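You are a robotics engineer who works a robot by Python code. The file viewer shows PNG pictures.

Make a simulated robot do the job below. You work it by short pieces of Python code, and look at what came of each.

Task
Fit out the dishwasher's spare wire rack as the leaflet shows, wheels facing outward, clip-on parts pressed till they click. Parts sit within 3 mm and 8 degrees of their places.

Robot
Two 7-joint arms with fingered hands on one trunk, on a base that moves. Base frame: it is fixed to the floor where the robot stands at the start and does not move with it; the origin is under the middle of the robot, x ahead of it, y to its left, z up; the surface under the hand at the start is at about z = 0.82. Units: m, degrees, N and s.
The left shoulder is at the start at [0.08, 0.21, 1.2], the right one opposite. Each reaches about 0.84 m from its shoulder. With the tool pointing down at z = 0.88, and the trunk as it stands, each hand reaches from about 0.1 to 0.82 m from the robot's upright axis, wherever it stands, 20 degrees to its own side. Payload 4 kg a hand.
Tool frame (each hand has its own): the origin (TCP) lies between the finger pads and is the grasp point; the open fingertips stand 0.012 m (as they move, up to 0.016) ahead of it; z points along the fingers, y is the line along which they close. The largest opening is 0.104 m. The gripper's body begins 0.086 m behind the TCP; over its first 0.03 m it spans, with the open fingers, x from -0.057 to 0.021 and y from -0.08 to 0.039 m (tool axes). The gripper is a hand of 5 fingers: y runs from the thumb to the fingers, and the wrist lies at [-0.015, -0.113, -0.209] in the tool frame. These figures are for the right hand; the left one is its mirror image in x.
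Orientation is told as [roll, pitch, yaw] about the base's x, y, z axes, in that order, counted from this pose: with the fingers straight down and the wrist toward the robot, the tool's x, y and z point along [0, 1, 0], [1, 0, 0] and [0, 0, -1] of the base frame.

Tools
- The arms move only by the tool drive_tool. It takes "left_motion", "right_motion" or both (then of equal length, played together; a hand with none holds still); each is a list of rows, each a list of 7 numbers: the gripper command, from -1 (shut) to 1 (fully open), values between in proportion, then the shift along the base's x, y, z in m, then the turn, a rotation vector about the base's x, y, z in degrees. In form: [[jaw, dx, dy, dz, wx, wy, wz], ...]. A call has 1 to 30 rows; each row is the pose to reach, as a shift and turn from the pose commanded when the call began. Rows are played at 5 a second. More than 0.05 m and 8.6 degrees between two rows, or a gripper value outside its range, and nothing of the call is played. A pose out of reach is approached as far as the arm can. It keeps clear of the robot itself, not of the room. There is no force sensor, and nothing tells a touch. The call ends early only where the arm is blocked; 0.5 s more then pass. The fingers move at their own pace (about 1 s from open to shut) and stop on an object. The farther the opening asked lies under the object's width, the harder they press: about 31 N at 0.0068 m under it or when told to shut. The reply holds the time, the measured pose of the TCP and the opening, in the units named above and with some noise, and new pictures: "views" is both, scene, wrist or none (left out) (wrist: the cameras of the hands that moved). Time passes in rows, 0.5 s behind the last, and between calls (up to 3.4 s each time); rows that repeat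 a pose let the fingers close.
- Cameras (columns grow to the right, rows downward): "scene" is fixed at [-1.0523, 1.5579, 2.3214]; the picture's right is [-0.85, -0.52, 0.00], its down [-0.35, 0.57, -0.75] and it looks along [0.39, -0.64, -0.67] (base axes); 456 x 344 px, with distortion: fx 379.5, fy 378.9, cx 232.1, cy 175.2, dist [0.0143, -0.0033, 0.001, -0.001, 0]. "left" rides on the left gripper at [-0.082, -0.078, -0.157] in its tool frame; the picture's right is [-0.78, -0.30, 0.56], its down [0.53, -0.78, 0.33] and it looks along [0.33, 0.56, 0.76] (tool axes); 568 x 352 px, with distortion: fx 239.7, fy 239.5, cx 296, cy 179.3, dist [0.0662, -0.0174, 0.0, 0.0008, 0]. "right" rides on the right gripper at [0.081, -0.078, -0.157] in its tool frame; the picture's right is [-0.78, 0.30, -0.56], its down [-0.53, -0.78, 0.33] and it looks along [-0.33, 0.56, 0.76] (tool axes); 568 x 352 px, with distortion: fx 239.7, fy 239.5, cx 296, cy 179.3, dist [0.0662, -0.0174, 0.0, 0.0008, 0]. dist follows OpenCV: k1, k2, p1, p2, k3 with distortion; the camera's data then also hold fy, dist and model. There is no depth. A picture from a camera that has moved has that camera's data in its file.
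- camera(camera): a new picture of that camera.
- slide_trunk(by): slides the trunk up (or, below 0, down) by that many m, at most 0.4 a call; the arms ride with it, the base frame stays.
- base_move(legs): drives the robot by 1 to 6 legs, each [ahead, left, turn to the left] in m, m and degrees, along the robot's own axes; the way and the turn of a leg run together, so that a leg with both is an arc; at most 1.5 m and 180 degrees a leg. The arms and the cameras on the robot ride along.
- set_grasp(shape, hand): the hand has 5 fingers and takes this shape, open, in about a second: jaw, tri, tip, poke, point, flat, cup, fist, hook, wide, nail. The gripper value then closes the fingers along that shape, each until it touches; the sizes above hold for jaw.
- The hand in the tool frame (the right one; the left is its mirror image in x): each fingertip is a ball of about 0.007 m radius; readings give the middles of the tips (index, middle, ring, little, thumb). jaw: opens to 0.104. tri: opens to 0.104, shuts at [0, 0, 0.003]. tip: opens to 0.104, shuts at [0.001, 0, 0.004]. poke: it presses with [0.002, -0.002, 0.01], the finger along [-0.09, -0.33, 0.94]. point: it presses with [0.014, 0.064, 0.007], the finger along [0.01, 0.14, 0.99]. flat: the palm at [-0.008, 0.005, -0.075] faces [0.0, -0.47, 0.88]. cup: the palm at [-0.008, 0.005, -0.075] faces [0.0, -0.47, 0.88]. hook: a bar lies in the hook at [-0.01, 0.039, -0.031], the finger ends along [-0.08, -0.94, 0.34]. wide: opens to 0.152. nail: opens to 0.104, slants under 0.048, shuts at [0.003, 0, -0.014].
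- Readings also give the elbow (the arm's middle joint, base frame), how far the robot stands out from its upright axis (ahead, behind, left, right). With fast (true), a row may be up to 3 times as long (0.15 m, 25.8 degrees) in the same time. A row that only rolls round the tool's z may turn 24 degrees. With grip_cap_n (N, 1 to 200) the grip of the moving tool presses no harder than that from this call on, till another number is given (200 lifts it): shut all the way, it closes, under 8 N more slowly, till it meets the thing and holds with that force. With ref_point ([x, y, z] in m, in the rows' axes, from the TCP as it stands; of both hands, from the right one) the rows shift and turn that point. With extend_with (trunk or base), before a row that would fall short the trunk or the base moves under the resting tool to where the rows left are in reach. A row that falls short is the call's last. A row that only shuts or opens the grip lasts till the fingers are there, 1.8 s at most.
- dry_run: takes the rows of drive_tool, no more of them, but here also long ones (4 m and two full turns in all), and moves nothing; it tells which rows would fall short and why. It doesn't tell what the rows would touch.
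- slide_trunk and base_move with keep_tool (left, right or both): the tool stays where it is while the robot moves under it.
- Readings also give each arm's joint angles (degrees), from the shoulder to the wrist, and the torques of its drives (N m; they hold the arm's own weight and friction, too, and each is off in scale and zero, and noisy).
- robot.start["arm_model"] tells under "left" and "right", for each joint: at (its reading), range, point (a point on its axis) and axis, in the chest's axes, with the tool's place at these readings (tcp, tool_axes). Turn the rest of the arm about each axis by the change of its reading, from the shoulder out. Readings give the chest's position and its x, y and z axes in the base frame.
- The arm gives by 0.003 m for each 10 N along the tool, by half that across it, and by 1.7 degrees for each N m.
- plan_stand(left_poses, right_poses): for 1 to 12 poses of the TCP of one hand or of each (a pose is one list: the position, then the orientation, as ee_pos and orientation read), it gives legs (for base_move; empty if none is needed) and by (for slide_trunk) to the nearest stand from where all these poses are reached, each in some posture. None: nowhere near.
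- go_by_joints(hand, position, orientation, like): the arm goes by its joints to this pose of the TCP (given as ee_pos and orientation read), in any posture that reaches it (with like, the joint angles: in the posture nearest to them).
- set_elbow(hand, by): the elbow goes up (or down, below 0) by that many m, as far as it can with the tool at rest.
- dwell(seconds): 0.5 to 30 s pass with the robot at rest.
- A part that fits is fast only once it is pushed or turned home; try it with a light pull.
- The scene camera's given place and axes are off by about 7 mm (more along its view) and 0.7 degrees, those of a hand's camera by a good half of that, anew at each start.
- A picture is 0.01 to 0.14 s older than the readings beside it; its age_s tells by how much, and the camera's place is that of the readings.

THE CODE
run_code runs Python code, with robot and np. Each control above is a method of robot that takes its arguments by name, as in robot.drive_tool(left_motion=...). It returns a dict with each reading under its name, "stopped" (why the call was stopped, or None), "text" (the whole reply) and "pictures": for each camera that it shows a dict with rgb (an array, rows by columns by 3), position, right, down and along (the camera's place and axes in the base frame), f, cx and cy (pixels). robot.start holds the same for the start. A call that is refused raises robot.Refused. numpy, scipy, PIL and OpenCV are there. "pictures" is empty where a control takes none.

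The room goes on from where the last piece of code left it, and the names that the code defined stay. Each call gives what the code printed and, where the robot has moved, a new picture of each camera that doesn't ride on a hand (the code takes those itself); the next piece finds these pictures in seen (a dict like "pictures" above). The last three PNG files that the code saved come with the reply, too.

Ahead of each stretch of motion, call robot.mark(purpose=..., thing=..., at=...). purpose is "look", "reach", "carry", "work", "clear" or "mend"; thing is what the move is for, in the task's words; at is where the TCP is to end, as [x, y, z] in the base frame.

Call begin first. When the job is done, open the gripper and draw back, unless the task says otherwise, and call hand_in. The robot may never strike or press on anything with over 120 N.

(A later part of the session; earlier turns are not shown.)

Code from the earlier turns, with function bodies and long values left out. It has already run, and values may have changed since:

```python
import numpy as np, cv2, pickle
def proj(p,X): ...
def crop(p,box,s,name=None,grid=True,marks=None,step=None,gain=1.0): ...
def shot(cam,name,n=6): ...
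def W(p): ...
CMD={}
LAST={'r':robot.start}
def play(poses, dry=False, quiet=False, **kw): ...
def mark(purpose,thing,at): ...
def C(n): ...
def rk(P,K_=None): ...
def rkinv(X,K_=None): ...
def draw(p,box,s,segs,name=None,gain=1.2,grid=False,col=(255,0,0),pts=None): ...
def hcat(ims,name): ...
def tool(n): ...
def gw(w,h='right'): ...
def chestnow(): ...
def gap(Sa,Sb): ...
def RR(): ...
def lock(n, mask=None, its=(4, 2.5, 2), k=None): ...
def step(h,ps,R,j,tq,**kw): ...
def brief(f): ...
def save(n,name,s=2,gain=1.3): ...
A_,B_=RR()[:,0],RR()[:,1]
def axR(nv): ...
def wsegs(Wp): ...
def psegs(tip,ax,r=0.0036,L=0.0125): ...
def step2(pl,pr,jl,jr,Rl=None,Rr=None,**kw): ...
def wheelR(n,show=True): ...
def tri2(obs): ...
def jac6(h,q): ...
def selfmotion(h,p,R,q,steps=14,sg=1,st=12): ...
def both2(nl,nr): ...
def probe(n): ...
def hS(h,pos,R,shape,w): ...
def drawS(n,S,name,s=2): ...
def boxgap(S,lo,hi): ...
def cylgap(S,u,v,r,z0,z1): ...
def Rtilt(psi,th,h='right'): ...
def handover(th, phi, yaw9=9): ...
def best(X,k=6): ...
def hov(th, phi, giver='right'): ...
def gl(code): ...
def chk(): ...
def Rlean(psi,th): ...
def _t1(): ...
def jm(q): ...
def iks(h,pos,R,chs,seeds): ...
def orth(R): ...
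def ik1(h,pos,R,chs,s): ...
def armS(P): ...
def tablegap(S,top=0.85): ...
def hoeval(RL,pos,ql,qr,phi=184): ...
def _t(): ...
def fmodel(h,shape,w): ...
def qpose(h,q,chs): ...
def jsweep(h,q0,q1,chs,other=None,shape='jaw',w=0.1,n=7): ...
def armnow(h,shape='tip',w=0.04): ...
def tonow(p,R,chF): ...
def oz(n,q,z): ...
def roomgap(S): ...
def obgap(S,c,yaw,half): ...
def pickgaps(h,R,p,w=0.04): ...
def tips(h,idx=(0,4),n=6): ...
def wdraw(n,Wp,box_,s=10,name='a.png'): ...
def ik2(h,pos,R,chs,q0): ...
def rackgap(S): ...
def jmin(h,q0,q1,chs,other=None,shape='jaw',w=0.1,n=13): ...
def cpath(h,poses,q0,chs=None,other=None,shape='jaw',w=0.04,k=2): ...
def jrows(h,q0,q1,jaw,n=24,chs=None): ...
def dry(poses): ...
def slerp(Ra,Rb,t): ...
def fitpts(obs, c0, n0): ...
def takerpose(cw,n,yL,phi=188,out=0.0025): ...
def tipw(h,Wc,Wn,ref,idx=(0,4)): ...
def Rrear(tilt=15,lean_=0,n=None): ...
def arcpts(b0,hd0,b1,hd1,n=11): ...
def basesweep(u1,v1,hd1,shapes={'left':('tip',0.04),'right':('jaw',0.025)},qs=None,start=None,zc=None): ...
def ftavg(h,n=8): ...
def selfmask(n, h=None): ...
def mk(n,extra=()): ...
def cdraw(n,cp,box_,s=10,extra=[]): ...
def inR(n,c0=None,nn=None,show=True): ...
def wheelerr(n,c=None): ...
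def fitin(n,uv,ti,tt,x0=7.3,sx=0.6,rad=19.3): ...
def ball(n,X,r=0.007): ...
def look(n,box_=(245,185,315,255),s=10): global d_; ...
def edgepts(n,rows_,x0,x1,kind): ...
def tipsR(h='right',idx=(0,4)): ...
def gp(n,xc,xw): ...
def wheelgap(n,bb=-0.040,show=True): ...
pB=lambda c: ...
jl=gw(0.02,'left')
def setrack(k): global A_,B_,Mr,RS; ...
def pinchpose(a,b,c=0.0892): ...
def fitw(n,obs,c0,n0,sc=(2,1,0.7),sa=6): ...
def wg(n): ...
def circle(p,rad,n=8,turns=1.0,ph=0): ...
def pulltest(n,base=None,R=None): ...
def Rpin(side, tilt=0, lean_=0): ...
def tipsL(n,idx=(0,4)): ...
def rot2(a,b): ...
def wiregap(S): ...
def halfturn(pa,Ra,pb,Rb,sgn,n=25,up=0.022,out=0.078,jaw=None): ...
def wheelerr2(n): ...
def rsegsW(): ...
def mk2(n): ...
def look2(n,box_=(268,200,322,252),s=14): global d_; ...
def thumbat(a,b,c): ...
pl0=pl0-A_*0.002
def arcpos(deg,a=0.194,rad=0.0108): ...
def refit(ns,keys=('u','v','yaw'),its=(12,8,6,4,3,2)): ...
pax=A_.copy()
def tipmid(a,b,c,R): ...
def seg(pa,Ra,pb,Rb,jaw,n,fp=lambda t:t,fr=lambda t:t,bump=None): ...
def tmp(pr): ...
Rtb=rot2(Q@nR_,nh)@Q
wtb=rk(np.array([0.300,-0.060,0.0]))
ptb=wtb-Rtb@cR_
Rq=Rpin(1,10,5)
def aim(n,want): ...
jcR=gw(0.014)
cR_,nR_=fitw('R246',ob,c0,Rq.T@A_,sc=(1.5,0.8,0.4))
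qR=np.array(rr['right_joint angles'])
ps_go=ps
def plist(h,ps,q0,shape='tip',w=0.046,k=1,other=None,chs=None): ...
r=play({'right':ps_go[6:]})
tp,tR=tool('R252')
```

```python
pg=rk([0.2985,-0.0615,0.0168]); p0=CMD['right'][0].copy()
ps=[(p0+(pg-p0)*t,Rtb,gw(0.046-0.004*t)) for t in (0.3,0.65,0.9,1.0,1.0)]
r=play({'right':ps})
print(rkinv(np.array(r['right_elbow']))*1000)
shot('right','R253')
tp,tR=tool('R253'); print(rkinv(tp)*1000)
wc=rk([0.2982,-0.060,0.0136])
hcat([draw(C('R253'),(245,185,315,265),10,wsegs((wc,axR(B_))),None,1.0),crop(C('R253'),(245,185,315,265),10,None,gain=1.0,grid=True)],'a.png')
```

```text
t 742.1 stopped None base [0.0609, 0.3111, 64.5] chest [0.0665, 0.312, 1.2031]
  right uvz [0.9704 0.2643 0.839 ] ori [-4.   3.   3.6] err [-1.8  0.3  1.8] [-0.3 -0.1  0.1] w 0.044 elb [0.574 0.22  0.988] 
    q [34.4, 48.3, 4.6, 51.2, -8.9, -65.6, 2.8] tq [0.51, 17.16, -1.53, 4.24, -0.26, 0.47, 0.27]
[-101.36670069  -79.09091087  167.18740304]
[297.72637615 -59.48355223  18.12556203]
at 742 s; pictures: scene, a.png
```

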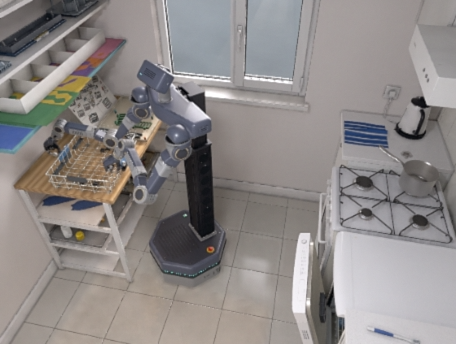

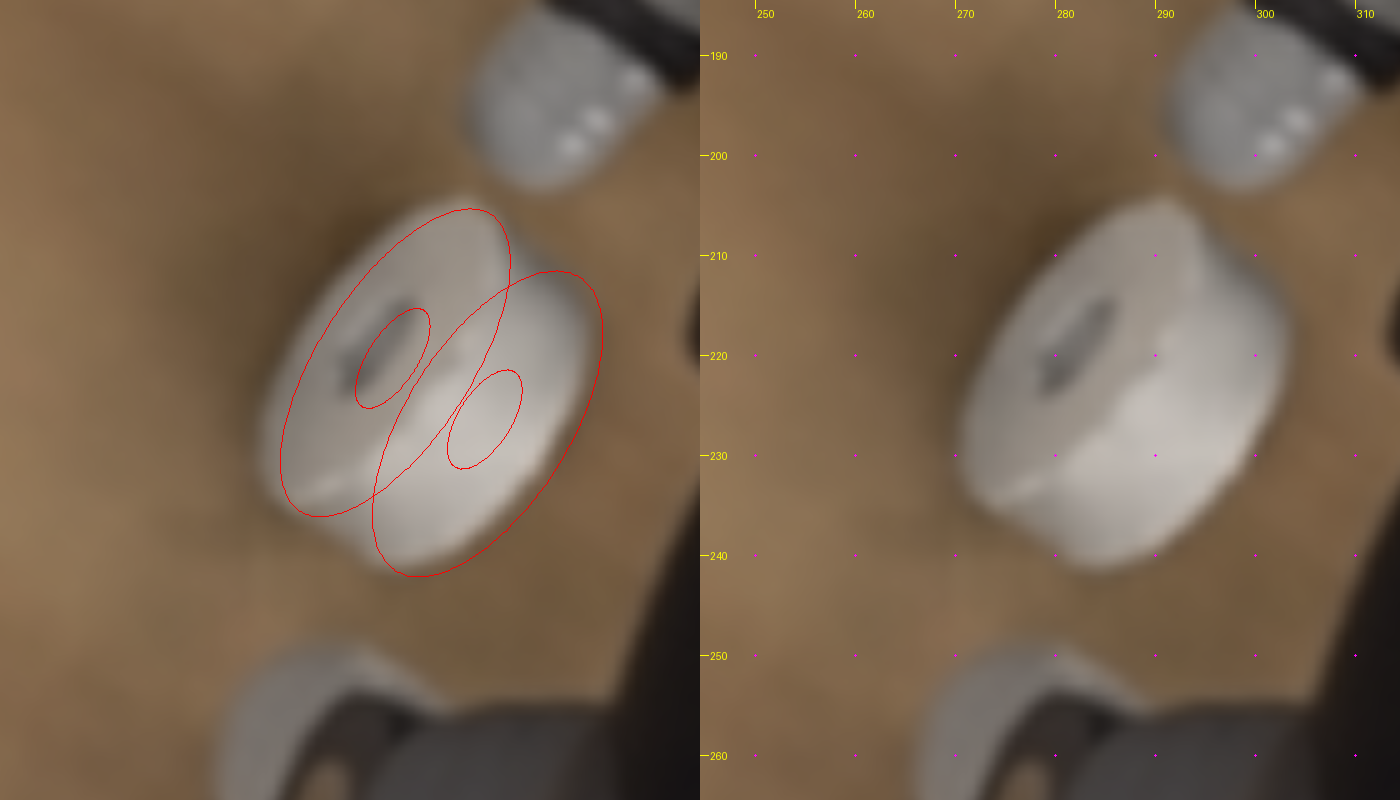

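```python
pg=CMD['right'][0].copy()
r=play({'right':[(pg,Rtb,gw(0.032)),(pg,Rtb,jcR),(pg,Rtb,jcR),(pg,Rtb,jcR)]},grip_cap_n=9)
shot('right','R254')
tp,tR=tool('R254')
hcat([draw(C('R254'),(255,190,315,255),12,wsegs((tp+tR@cR_,axR(tR@nR_))),None,1.0),crop(C('R254'),(255,190,315,255),12,None,gain=1.0,grid=True)],'a.png')
# plan
ppre=rk([0.222,0.0405,0.0905])
ps=seg(pg,Rtb,pg+np.array([0,0,0.02]),Rtb,jcR,2)
ps+=seg(pg+np.array([0,0,0.02]),Rtb,ppre+A_*0.012,Rq,jcR,14,bump=lambda t:np.array([0,0,0.015*np.sin(np.pi*t)])+A_*0.012*np.sin(np.pi*t))
ps+=[(ppre+A_*0.004,Rq,jcR),(ppre,Rq,jcR)]
ps_go=ps
q=plist('right',ps,np.array(r['right_joint angles']),w=0.026,k=2,other=armnow('left'))
```

```text
t 744.6 stopped None base [0.0609, 0.3111, 64.5] chest [0.0664, 0.3119, 1.2031]
  right uvz [0.9704 0.2644 0.8394] ori [-3.8  3.1  3.7] err [-1.7  0.4  2.2] [-0.1  0.   0.2] w 0.0246 elb [0.574 0.22  0.988] 
    q [34.4, 48.3, 4.6, 51.2, -8.9, -65.6, 2.8] tq [0.78, 16.15, -1.35, 4.33, -0.3, 0.43, 0.14]
0 [299. -62.  27.] room 0.137 tab 0.015 rackH 0.051 wireH 60.500 rackA 0.007 oth 0.041 e 0.000 [ 34.  49.   5.  51.  -9. -66.   3.]
2 [297. -54.  44.] room 0.121 tab 0.032 rackH 0.049 wireH 61.300 rackA 0.008 oth 0.043 e 0.001 [ 35.  50.   5.  53.  -4. -68.  -5.]
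4 [292. -40.  58.] room 0.109 tab 0.046 rackH 0.046 wireH 58.700 rackA 0.012 oth 0.048 e 0.001 [ 36.  51.   6.  54.   6. -71. -19.]
6 [286. -25.  69.] room 0.101 tab 0.059 rackH 0.044 wireH 57.000 rackA 0.019 oth 0.053 e 0.001 [ 38.  52.   7.  53.  16. -75. -33.]
8 [278. -11.  79.] room 0.096 tab 0.069 rackH 0.042 wireH 54.800 rackA 0.029 oth 0.059 e 0.001 [ 39.  55.   8.  49.  24. -79. -46.]
10 [268.   4.  85.] room 0.096 tab 0.075 rackH 0.039 wireH 51.200 rackA 0.042 oth 0.064 e 0.001 [ 39.  58.   9.  44.  30. -84. -58.]
12 [255.  19.  88.] room 0.098 tab 0.078 rackH 0.034 wireH 46.000 rackA 0.058 oth 0.069 e 0.001 [ 40.  62.   9.  36.  34. -88. -70.]
14 [241.  33.  90.] room 0.102 tab 0.079 rackH 0.027 wireH 31.500 rackA 0.078 oth 0.074 e 0.002 [ 40.  66.   9.  27.  38. -93. -81.]
16 [226.  40.  91.] room 0.105 tab 0.079 rackH 0.015 wireH 17.000 rackA 0.078 oth 0.074 e 0.000 [ 39.  66.   9.  26.  39. -96. -86.]
17 [222.  40.  91.] room 0.105 tab 0.079 rackH 0.011 wireH 13.100 rackA 0.072 oth 0.072 e 0.000 [ 39.  65.   9.  29.  39. -97. -85.]
at 745 s; pictures: scene, a.png
```

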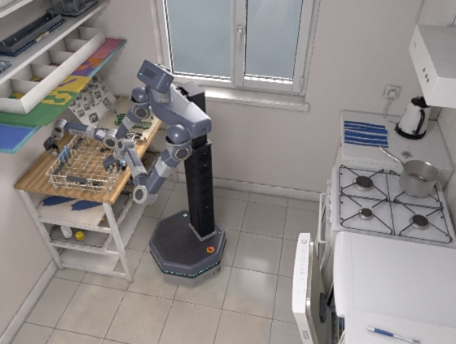

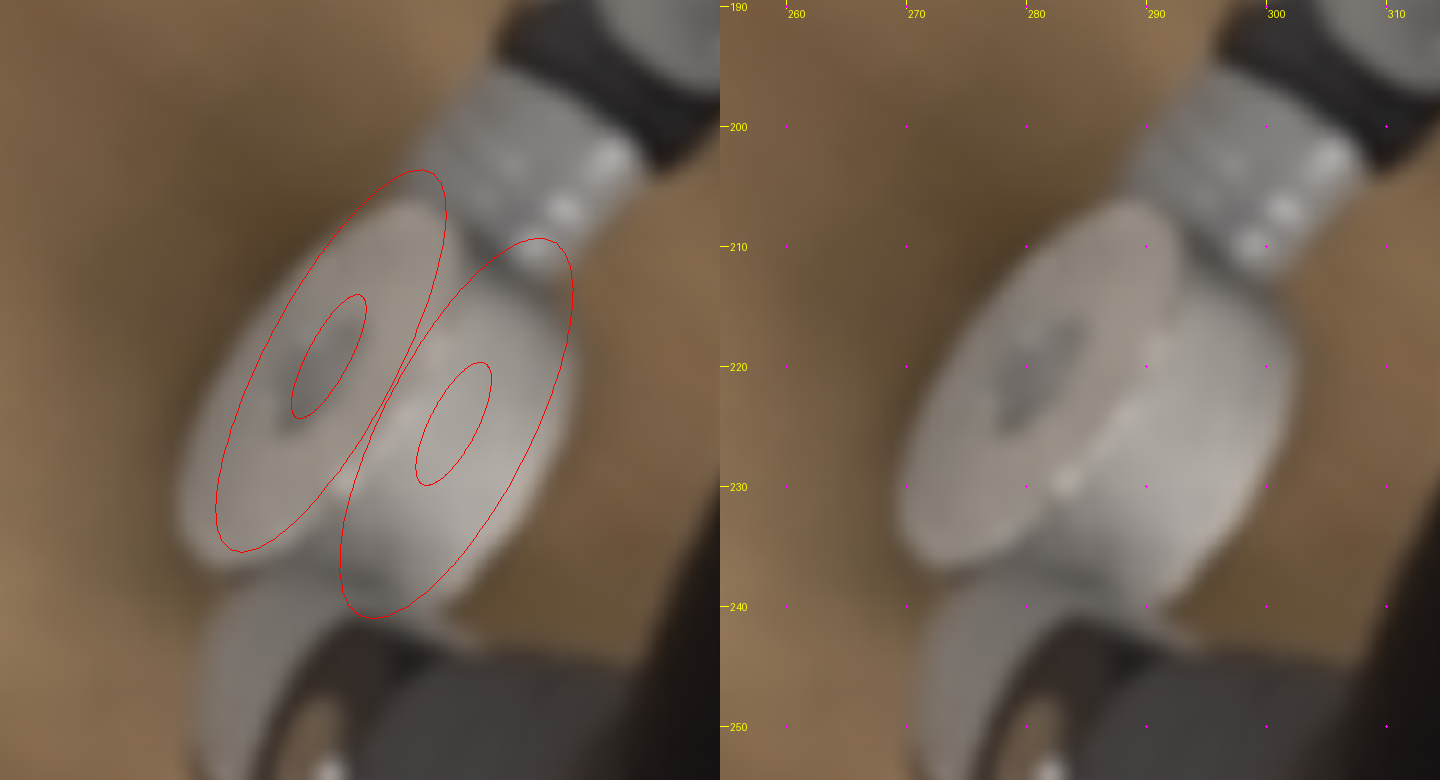

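```python
Rq=Rpin(1,10,1.5)
ppre=rk([0.224,0.040,0.0915])
ps=seg(pg,Rtb,pg+np.array([0,0,0.02]),Rtb,jcR,2)
ps+=seg(pg+np.array([0,0,0.02]),Rtb,ppre+A_*0.012,Rq,jcR,14,bump=lambda t:np.array([0,0,0.015*np.sin(np.pi*t)])+A_*0.012*np.sin(np.pi*t))
ps+=[(ppre+A_*0.004,Rq,jcR),(ppre,Rq,jcR)]
mark('carry','last wheel to rear left pin', rk([0.205,0.040,0.0915]))
r=play({'right':ps})
shot('right','R255'); lock('R255',mk('R255'),its=(4,3,2,2))
tp,tR=tool('R255'); print(rkinv(tp)*1000)
save('R255','b.png')
ptip=rk([0.2022,0.040,0.0891])
hcat([draw(C('R255'),(235,180,315,255),10,wsegs((tp+tR@cR_,axR(tR@nR_)))+psegs(ptip,pax),None,1.3),crop(C('R255'),(235,180,315,255),10,None,gain=1.3,grid=True)],'a.png')
```

```text
t 748.8 stopped None base [0.0609, 0.3111, 64.5] chest [0.0667, 0.3121, 1.2031]
  right uvz [0.8893 0.3591 0.9133] ori [  1.8 -10.   93.3] err [-1.9 -1.3  1.4] [-0.   0.3 -0.1] w 0.0215 elb [0.623 0.207 1.045] 
    q [39.6, 61.5, 7.1, 36.3, 41.2, -98.0, -84.9] tq [1.1, 17.57, -0.33, 4.04, 1.0, -0.18, 0.21]
lock R255 311 med 0.17 [1.  0.2 0.5] [-0.34  0.1   0.42]
[221.772426    38.76972891  93.15151425]
at 749 s; pictures: scene, b.png, a.png
```

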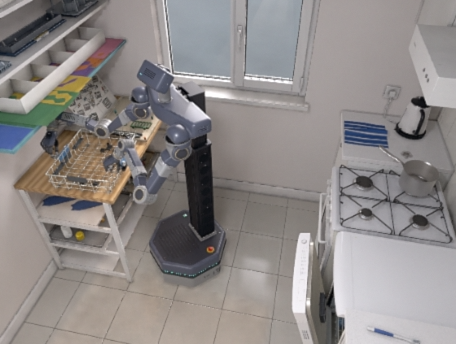

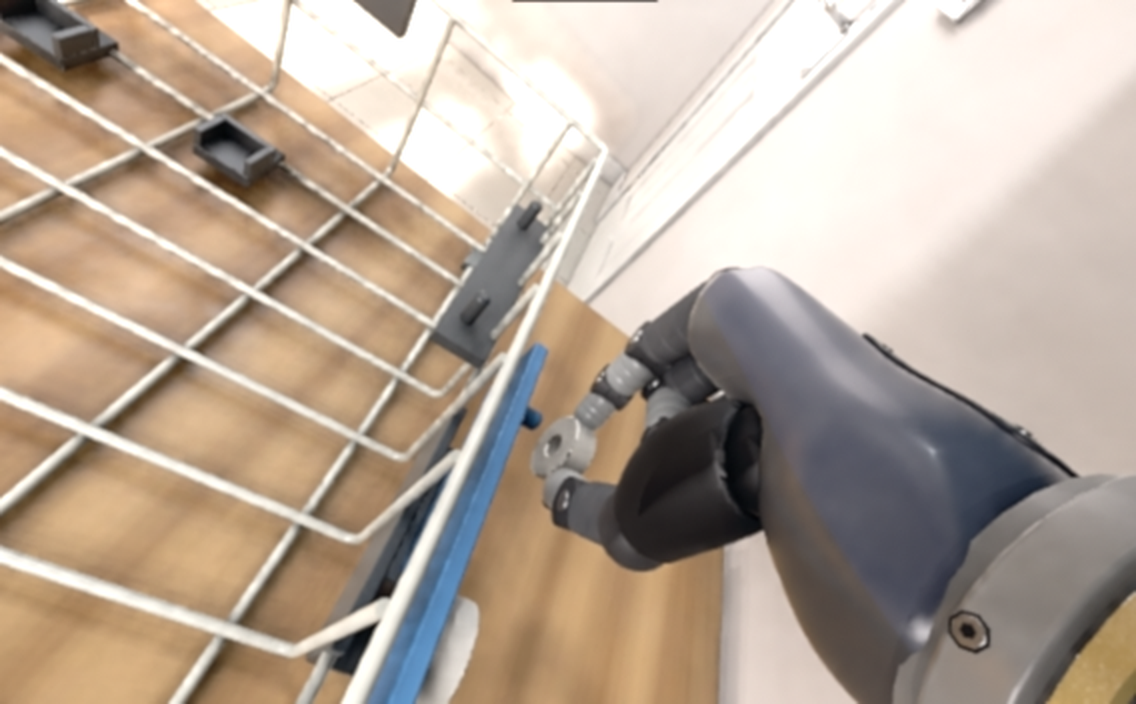

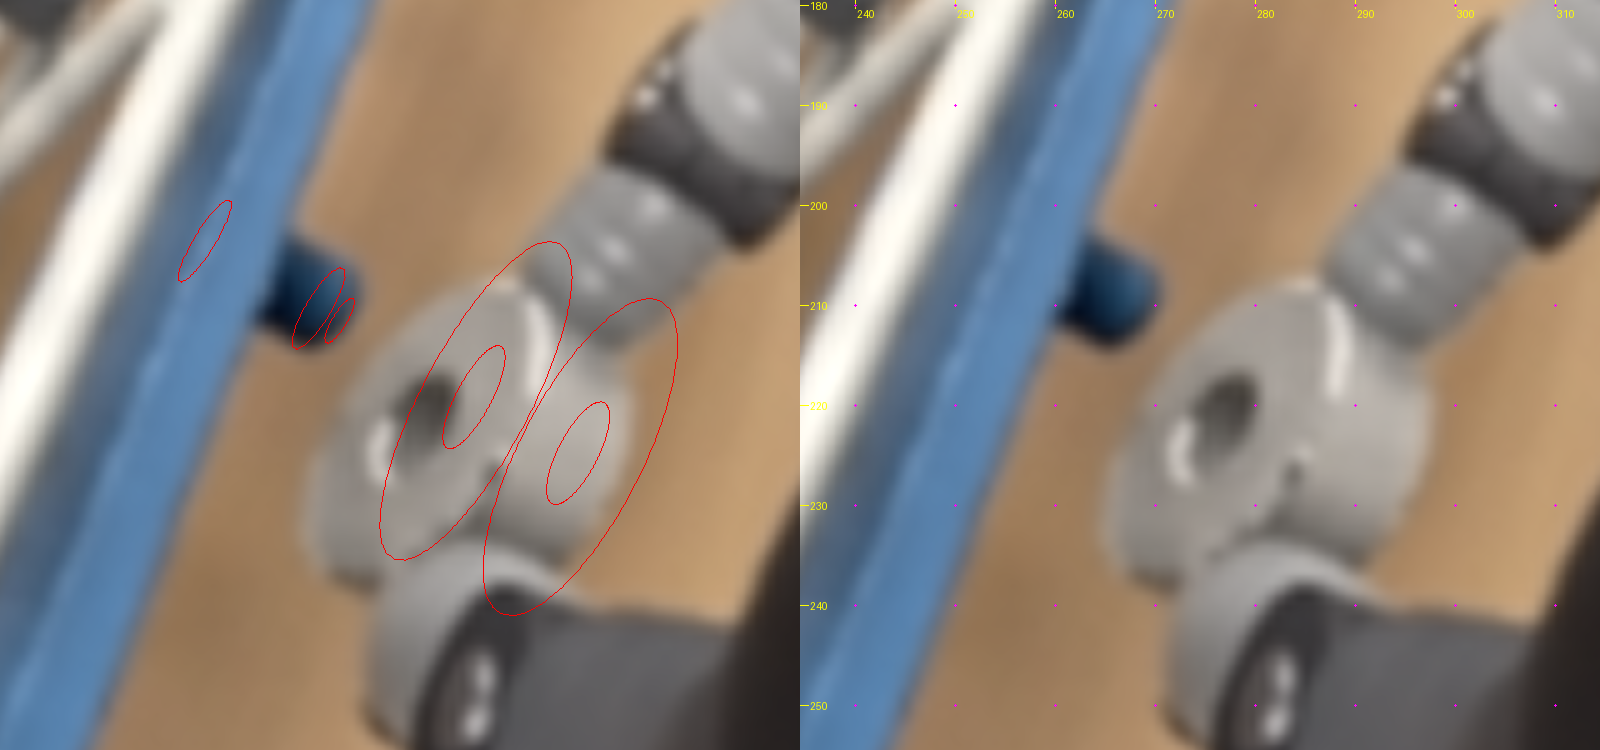

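```python
from scipy.optimize import least_squares
from scipy.spatial.transform import Rotation as Rot
def fitwheel(n,obs,c0,n0,sc=(4,4,4),sa=15):
    tp,tR=tool(n); p=C(n); ex=axR(n0); th=np.linspace(0,2*np.pi,361)
    def pose(x): 
        nn=n0+ex[:,0]*np.radians(x[3])+ex[:,1]*np.radians(x[4]); return c0+x[:3]/1000,nn/np.linalg.norm(nn)
    def fn(x):
        c,nn=pose(x); e=axR(nn); o=[]
        for (r_,z),pts in obs:
            P=c+nn*z+r_*(np.outer(np.cos(th),e[:,0])+np.outer(np.sin(th),e[:,1]))
            q=np.array(proj(p,tp+P@tR.T))
            for a in pts:
                o.append(np.min(np.linalg.norm(q-np.array(a),axis=1)))
        return np.r_[np.array(o)/0.4,x[:3]/np.array(sc),x[3:]/sa]
    s=least_squares(fn,np.zeros(5),diff_step=None,x_scale=1.0,jac=lambda x:np.array([(fn(x+0.05*np.eye(5)[i])-fn(x-0.05*np.eye(5)[i]))/0.1 for i in range(5)]).T)
    c,nn=pose(s.x); print((c*1000).round(1),nn.round(3),'rack axis',(RR().T@tR@nn).round(3),'rms',np.sqrt(np.mean((s.fun[:-5]*0.4)**2)).round(2))
    return c,nn
obs=[((0.01385,-0.005),[(264.7,232),(266,226),(269.5,219),(274,213),(279,209),(284.5,207.3),(288.3,212),(288,218),(285,225),(270,238.7),(265.8,236)]),
     ((0.01385,0.005),[(297.6,219),(297,226),(294,231.5),(291,235.5)]),
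     ((0.0045,-0.005),[(278.5,217),(273,228),(272,223),(280,220.5)])]
c5,n5=fitwheel('R255',obs,np.array([0.003,0,0.009]),np.array([-0.998,0,0.064]))
tp,tR=tool('R255')
hcat([draw(C('R255'),(235,180,315,255),10,wsegs((tp+tR@c5,axR(tR@n5)))+psegs(ptip,pax),None,1.3)],'a.png')
print({k:v for k,v in LAST['r'].items() if 'tip' in k and 'right' in k})
```

```text
[ 3.5 -2.4  8.6] [-0.992  0.023  0.124] rack axis [ 0.987  0.048 -0.153] rms 0.37
{'right_fingertips': [[0.0001, 0.0161, 0.0033], [-0.0079, -0.0029, -0.0594], [-0.025, -0.0044, -0.0648], [-0.0368, -0.0059, -0.0709], [0.001, -0.0182, 0.0034]]}
at 749 s; pictures: a.png
```

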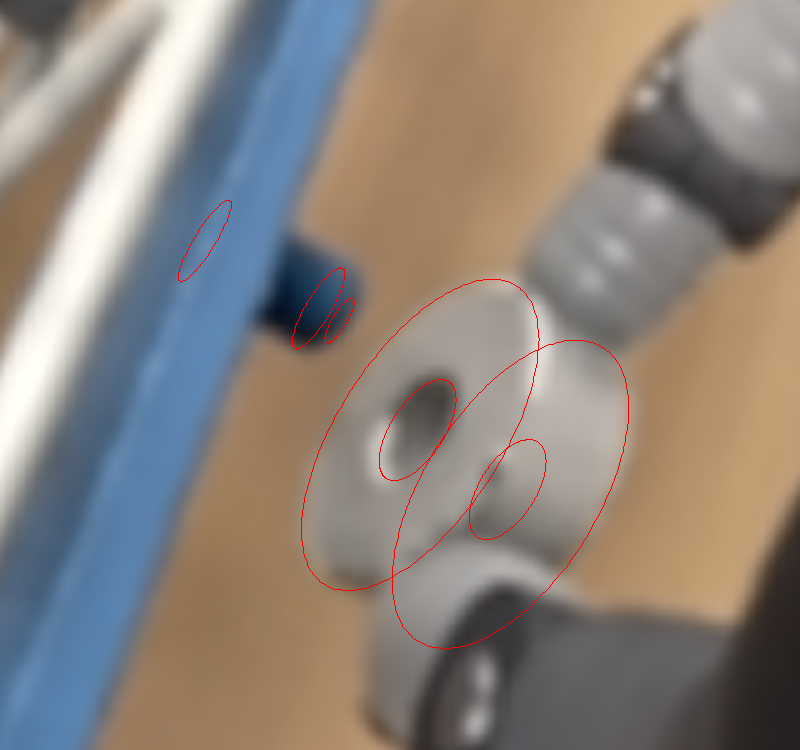

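```python
cR_=np.array([0.0020,-0.0010,0.0119]); nR_=n5.copy()
ptip=rk([0.2025,0.0408,0.0891])
Rq=Rpin(1,10,-4)
tp,tR=tool('R255')
off=CMD['right'][0]-tp   # commanded minus seen
want=ptip+A_*0.003-Rq@(cR_-nR_*0.005)
p1=want+off
print(rkinv(p1)*1000, off*1000)
p0,R0_=CMD['right'][0].copy(),CMD['right'][1].copy()
pm=(p0+p1)/2; pm[2]=p1[2]-0.001
r=play({'right':[(pm,slerp(R0_,Rq,0.6),jcR),(p1,Rq,jcR)]},grip_cap_n=3)
tqR=r['right_joint torques']
look('R256')
print(r['right_fingertips'])
```

```text
[213.88232396  41.1678761   99.20781491] [ 1.56114059  2.0096002  -1.65151425]
t 749.6 stopped None base [0.0609, 0.3111, 64.5] chest [0.0666, 0.3119, 1.2031]
  right uvz [0.8806 0.3581 0.9207] ori [-3.7 -9.7 94.3] err [-0.4 -2.9  1.1] [-0.3  0.3 -0.1] w 0.0227 elb [0.604 0.209 1.019] 
    q [38.6, 55.7, 7.2, 49.0, 41.5, -99.1, -84.1] tq [0.57, 17.41, -0.45, 3.48, 0.94, 0.03, 0.19]
lock R256 346 med 0.18 [ 0.1 -1.2 -0.4] [-0.3   0.11  0.23]
face centre - pin tip [ 3.3 -0.9 -0.2] axis [ 0.997  0.046 -0.059]
[[0.0002, 0.0171, 0.0031], [-0.0079, -0.0028, -0.0572], [-0.0244, -0.0057, -0.0647], [-0.0376, -0.0064, -0.0689], [0.0001, -0.0176, 0.0031]]
at 750 s; pictures: scene, a.png
```

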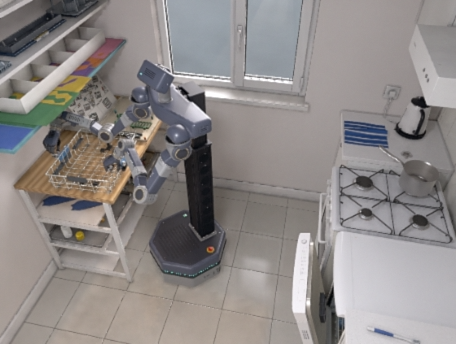

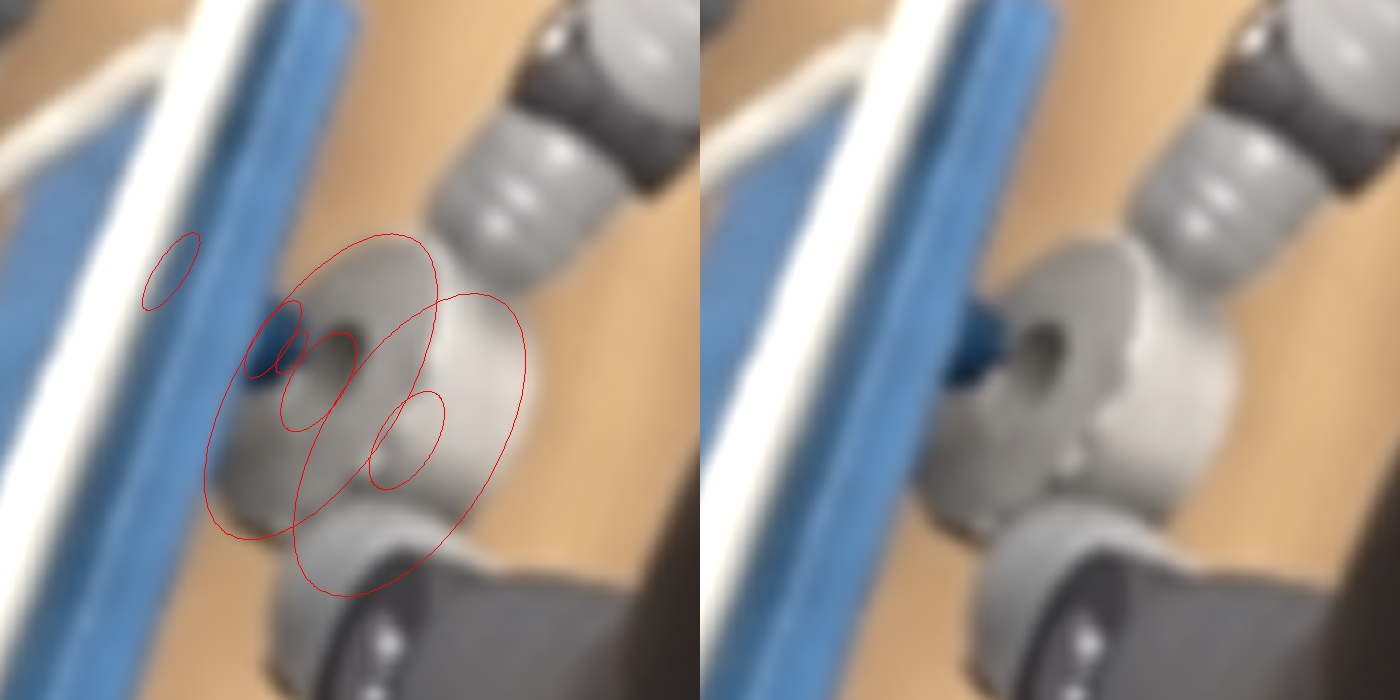

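```python
mark('work','press wheel onto rear left pin', rk([0.192,0.041,0.091]))
p1=CMD['right'][0].copy()
r=step('right',[p1-A_*d for d in (0.003,0.006,0.009,0.011)],Rq,jcR,tqR)
look('R257')
print(r['right_fingertips'])
```

```text
cmd [202.9  41.2  99.2] act [200.9  42.5 102.8] F [ 0.7 -0.9  1.4] w 0.0197 0.0235 None
lock R257 159 med 0.18 [-0.5  1.5 -0.3] [0.09 0.05 0.23]
face centre - pin tip [-8.2  4.1  1.6] axis [ 0.997  0.045 -0.056]
[[0.0005, 0.0169, 0.0044], [-0.0078, -0.0029, -0.0545], [-0.0242, -0.0061, -0.0608], [-0.0363, -0.0084, -0.0664], [0.0001, -0.0176, 0.0031]]
at 751 s; pictures: scene, a.png
```

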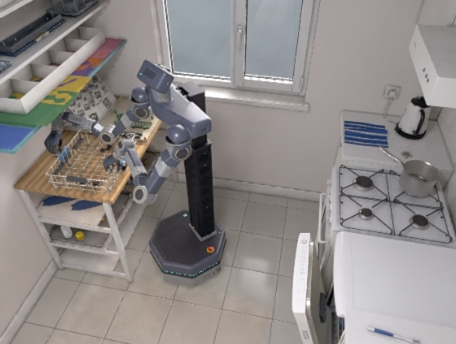

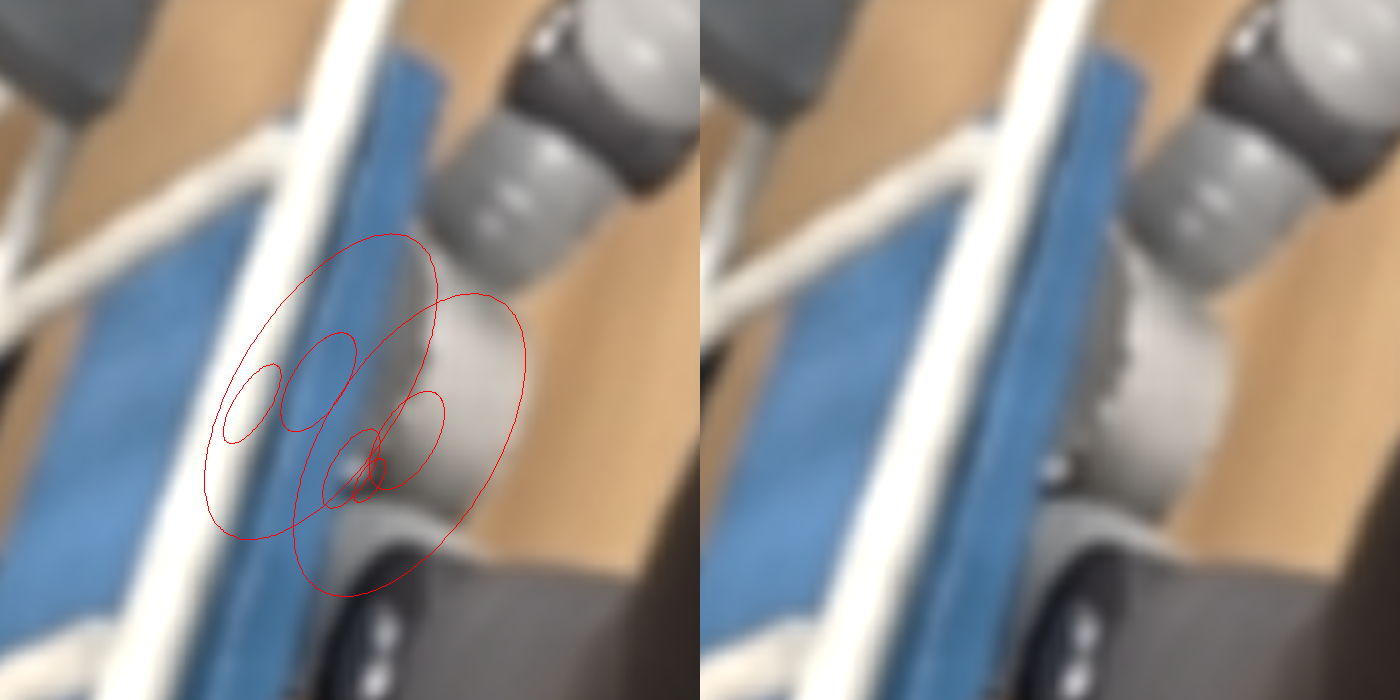

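```python
p2=CMD['right'][0]-A_*0.003; Rq0=Rq.copy()
Rq=Rpin(1,10,5); p3=rk([0.2012,0.0413,0.0898])
jo=gw(0.037)
ps=[(p2,Rq0,jcR),(p2,Rq0,jo),(p2*0.5+p3*0.5,slerp(Rq0,Rq,0.5),jo),(p3,Rq,jo),(p3,Rq,jo)]
r=play({'right':ps})
cR_=np.array([0.002,0.0,0.0032]); nR_=Rq.T@A_
tqR=r['right_joint torques']
look('R258')
```

```text
t 752.8 stopped None base [0.0609, 0.3111, 64.5] chest [0.0668, 0.3121, 1.2031]
  right uvz [0.8673 0.3584 0.9105] ori [ 5.4 -9.8 92.8] err [-1.1 -1.9  0.3] [-0.2  0.3 -0. ] w 0.0354 elb [0.611 0.209 1.031] 
    q [38.9, 58.7, 7.4, 41.1, 41.5, -101.8, -80.9] tq [0.91, 17.2, -0.17, 3.75, 0.99, -0.03, 0.18]
lock R258 372 med 0.2 [-0.4 -1.   0.3] [-0.36  0.11  0.36]
face centre - pin tip [-10.7  -0.4  -0.4] axis [ 1.     0.005 -0.01 ]
at 753 s; pictures: scene, a.png
```

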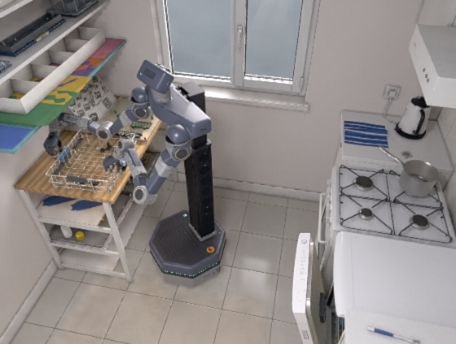

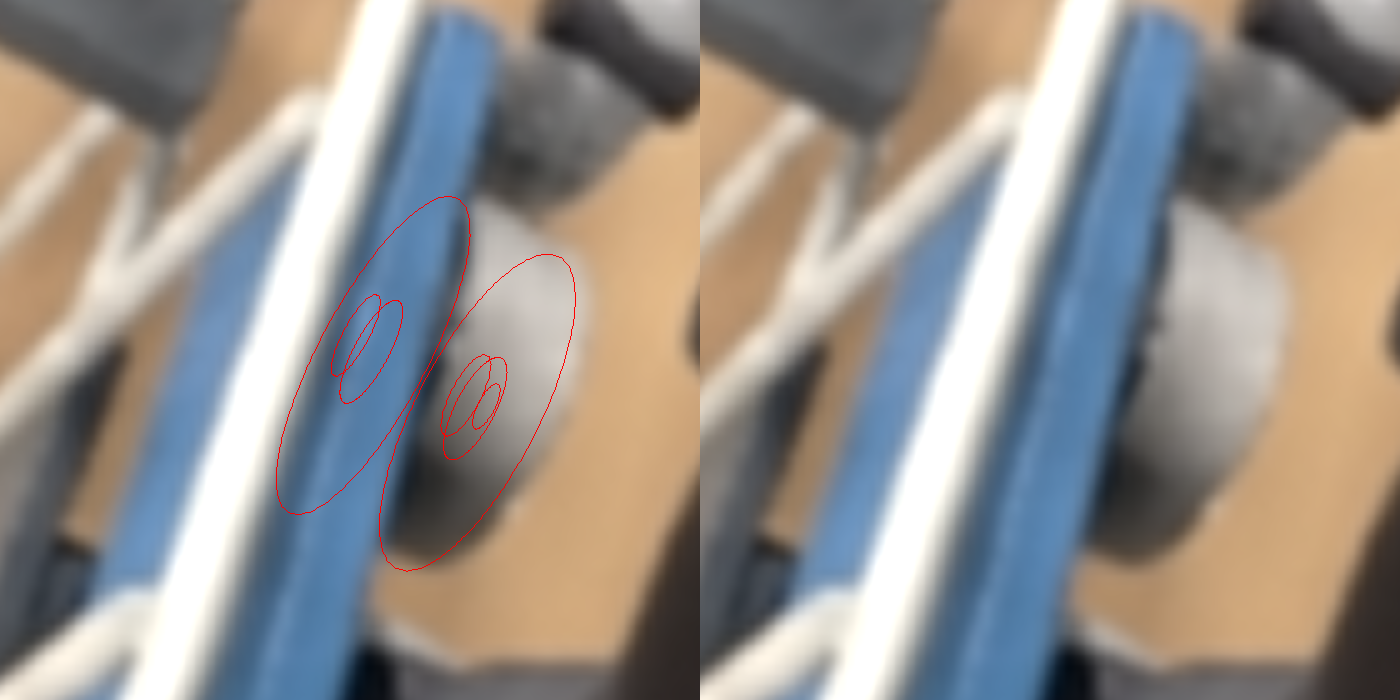

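```python
p3=CMD['right'][0]+A_*0.0012
r=play({'right':[(p3,Rq,gw(0.03)),(p3,Rq,jcR),(p3,Rq,jcR)]},grip_cap_n=9)
look('R259')
pr=[p3-A_*d for d in (0.003,0.006,0.009,0.0115,0.0115)]
pl=[pl0+A_*d for d in (0.009,0.010,0.0115,0.013,0.013)]
r=step2(pl,pr,jl,jcR)
import shutil; shutil.copy('a.png','b.png')
look('R260')
```

```text
t 754.3 stopped None base [0.0609, 0.3111, 64.5] chest [0.0666, 0.312, 1.2031]
  right uvz [0.8687 0.3587 0.911 ] ori [ 5.1 -9.9 92.8] err [-0.9 -1.6  0.8] [-0.1  0.  -0.1] w 0.0253 elb [0.612 0.211 1.03 ] 
    q [39.0, 58.9, 7.4, 40.7, 41.4, -101.5, -81.1] tq [0.65, 17.02, -0.26, 3.76, 0.98, -0.13, 0.14]
lock R259 364 med 0.18 [ 1.2 -0.9  0.6] [-0.33  0.06  0.42]
face centre - pin tip [-9.2 -0.4 -0.3] axis [ 1.     0.005 -0.007]
left cmd [-148.3   95.    73. ] act [-151.    93.8   72.1] F [-6.3  0.3  0.4] w 0.0223 None
right cmd [190.9  41.3  89.8] act [193.9  41.7  92.9] F [ 8.2 -0.5  1.2] w 0.0251 None
lock R260 371 med 0.18 [-1.3 -2.  -0.3] [-0.3   0.06  0.38]
face centre - pin tip [-17.4  -0.5   0.5] axis [1.    0.    0.001]
at 756 s; pictures: scene, b.png, a.png
```

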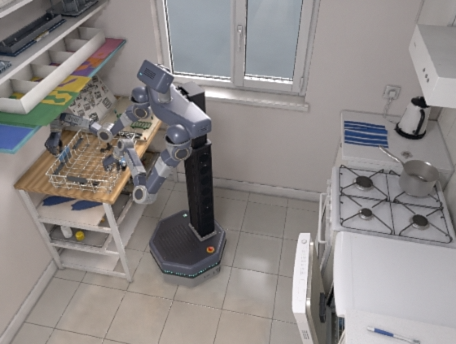

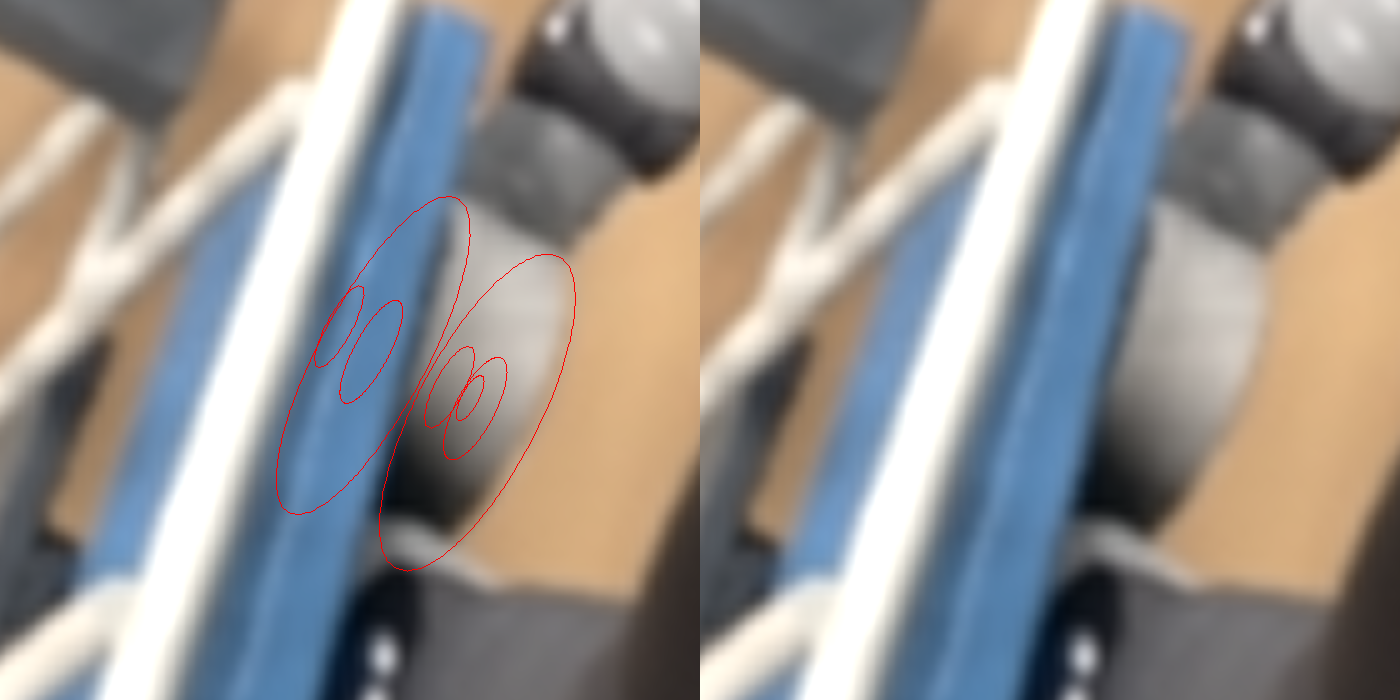

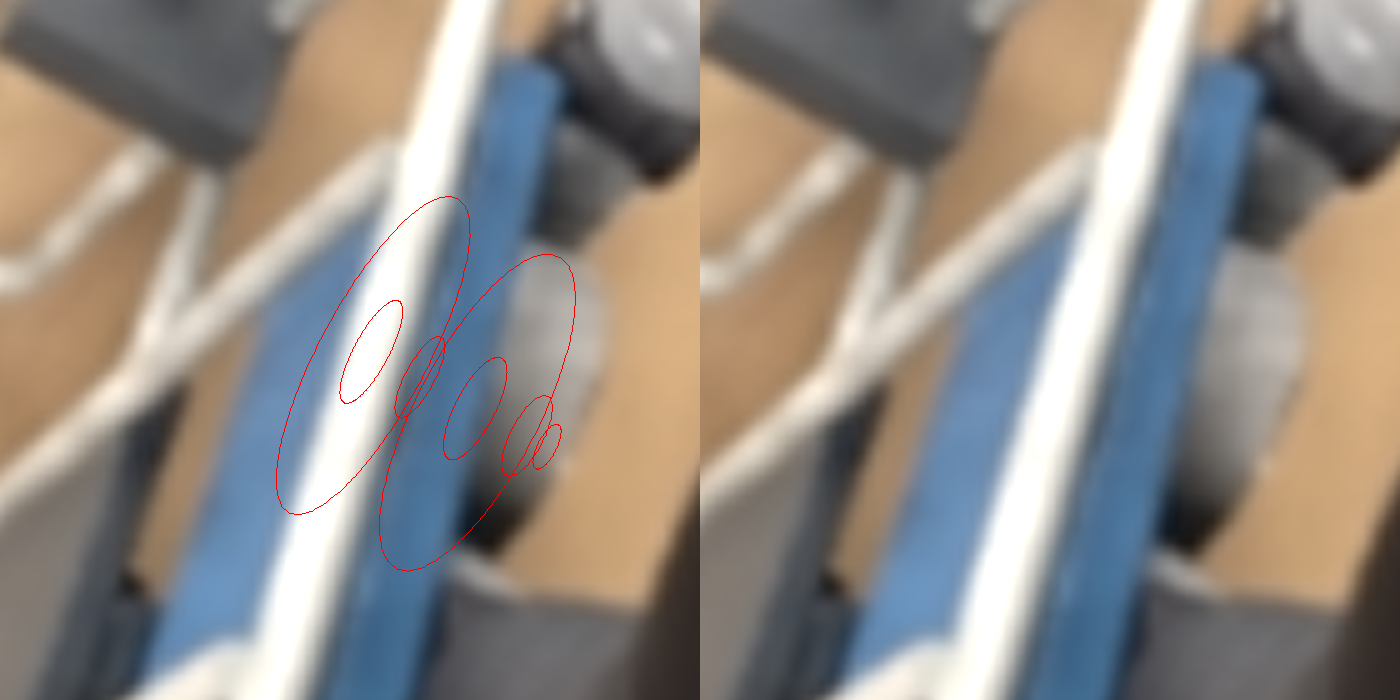

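```python
p3=CMD['right'][0].copy()
pr=[p3-A_*d for d in (0.002,0.004,0.005,0.005)]
pl=[pl0+A_*d for d in (0.014,0.0155,0.016,0.016)]
r=step2(pl,pr,jl,jcR)
look('R261'); shutil.copy('a.png','b.png')
mark('work','light pull on rear left wheel', rk([0.204,0.041,0.090]))
p4=CMD['right'][0].copy()
pr=[p4+A_*d for d in (0.004,0.009,0.013,0.017,0.0185,0.0185)]
pl=[pl0+A_*d for d in (0.014,0.011,0.009,0.008,0.008,0.008)]
r=step2(pl,pr,jl,jcR)
look('R262')
```

```text
left cmd [-145.3   95.    73. ] act [-151.    95.    71.3] F [-15.8   1.   -0.5] w 0.0225 None
right cmd [185.9  41.3  89.8] act [191.3  39.6  93.4] F [16.1 -1.9  0. ] w 0.0245 None
lock R261 381 med 0.19 [-1.  -0.3 -0.4] [-0.22  0.07  0.39]
face centre - pin tip [-19.4  -0.8   0.9] axis [ 1.    -0.009  0.007]
left cmd [-153.3   95.    73. ] act [-155.6   95.3   72.6] F [ 1.3 -0.2 -3.2] w 0.0212 None
right cmd [204.4  41.3  89.8] act [199.2  42.8  91.5] F [-5.1  0.4  0.4] w 0.0258 None
lock R262 369 med 0.19 [-0.3 -2.  -0. ] [-0.36  0.1   0.35]
face centre - pin tip [-11.    0.4  -0.5] axis [ 1.     0.01  -0.011]
at 759 s; pictures: scene, b.png, a.png
```

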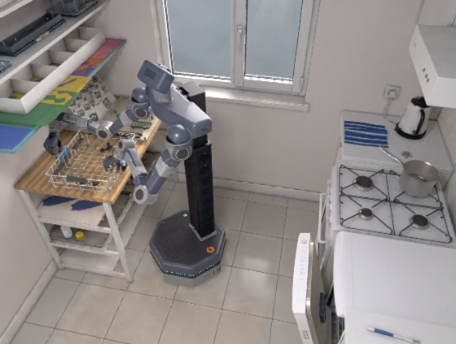

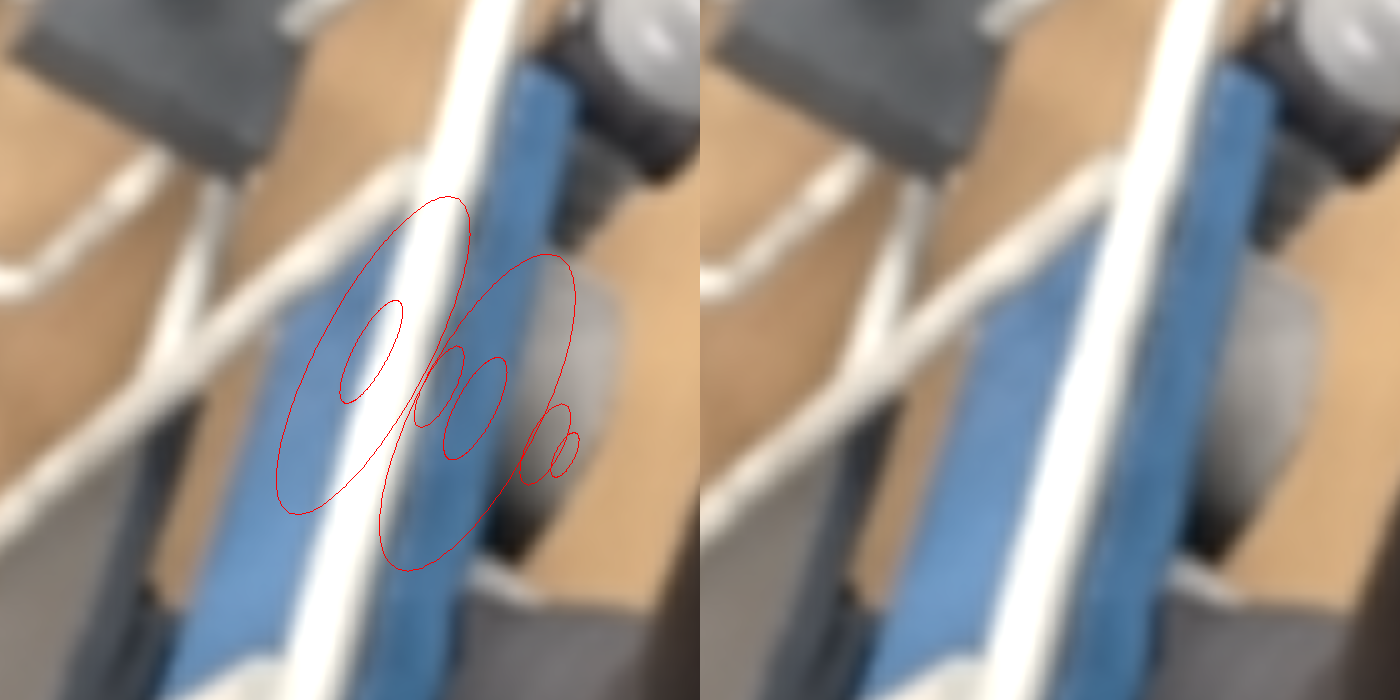

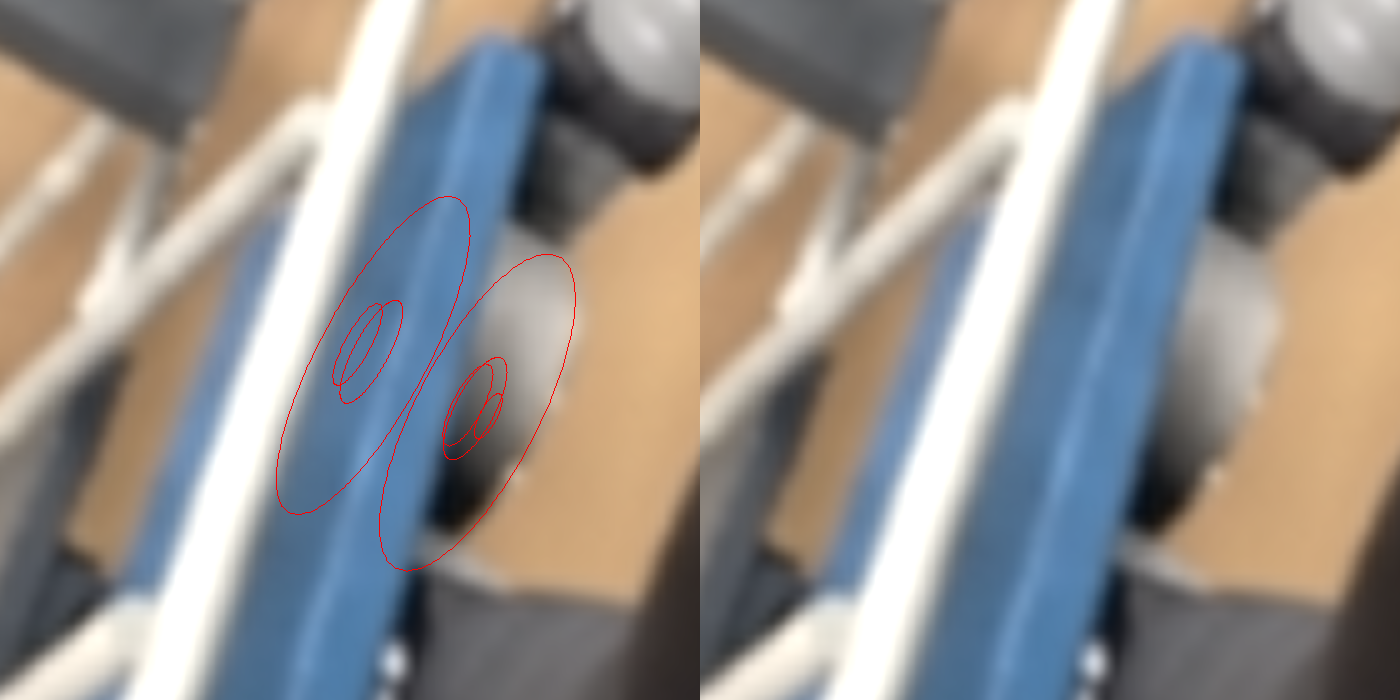

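```python
brief(best)
for X in (W([0.92,-0.1,0.9]),W([0.98,-0.1,1.02]),W([0.92,-0.32,0.9]),W([0.98,-0.32,1.02])):
    print(best(X,8))
```

```text
best : build_li =>out; PIC get_iter extended for_iter =>n; C n call1 =>p; X, p 'position' [] - =>v, v; p 'along' [] @ =>z; z 0.05 bool(<) pop_jump jump_bac np ravel|self proj p, X call2 call1 =>q; PIC n [] 'rgb' [] shape None 2 binary_s unpack_s =>h_, w_; 10 q 0 [] swap copy bool(<) pop_jump w_ 10 - bool(<) pop_jump jump_bac jump_for jump_bac 10 q 1 [] swap copy bool(<) pop_jump h_ 10 - bool(<) pop_jump jump_bac jump_for jump_bac z np linalg norm|self v call1 / 0.55 bool(>) pop_jump jump_bac out append|self round np linalg norm|self v call1 3 call2 n, q round|self call0 astype|self int call1 tolist|self call0 build_tu call1 extended jump_bac sorted out call1 None k binary_s RET push_exc Exception check_ex pop_jump pop_exce extended jump_bac reraise copy pop_exce reraise

[(np.float64(0.107), 'R156', [137, 137]), (np.float64(0.107), 'R157', [139, 134]), (np.float64(0.147), 'R158', [132, 172]), (np.float64(0.148), 'R155', [133, 174]), (np.float64(0.271), 'L3', [244, 256]), (np.float64(0.292), 'L2', [408, 229]), (np.float64(0.39), 'R142', [332, 129]), (np.float64(0.406), 'R25', [508, 124])]
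[(np.float64(0.256), 'L3', [232, 126]), (np.float64(0.281), 'L2', [406, 100]), (np.float64(0.378), 'R142', [396, 43]), (np.float64(0.455), 'R143', [509, 252]), (np.float64(0.455), 'R144', [510, 254]), (np.float64(0.455), 'R145', [510, 254]), (np.float64(0.455), 'R146', [510, 254]), (np.float64(0.455), 'R147', [510, 254])]
[(np.float64(0.147), 'R20', [172, 63]), (np.float64(0.186), 'R22', [200, 77]), (np.float64(0.193), 'R19', [136, 104]), (np.float64(0.299), 'R158', [295, 20]), (np.float64(0.3), 'R155', [295, 22]), (np.float64(0.309), 'L3', [457, 241]), (np.float64(0.326), 'R46', [422, 86]), (np.float64(0.338), 'R45', [395, 105])]
[(np.float64(0.296), 'L3', [454, 108]), (np.float64(0.373), 'R45', [523, 14]), (np.float64(0.451), 'R44', [437, 110]), (np.float64(0.486), 'L186', [159, 33]), (np.float64(0.503), 'R23', [483, 100]), (np.float64(0.534), 'R142', [478, 113]), (np.float64(0.553), 'L26', [227, 270]), (np.float64(0.567), 'L30', [164, 302])]
at 759 s; pictures: none, as the robot has not moved
```

```python
crop(C('L3'),(140,20,568,330),3.6,'a.png',grid=False,gain=1.0)
crop(C('L2'),(300,0,568,320),4,'b.png',grid=False,gain=1.0)
```

```text
at 759 s; pictures: a.png, b.png
```

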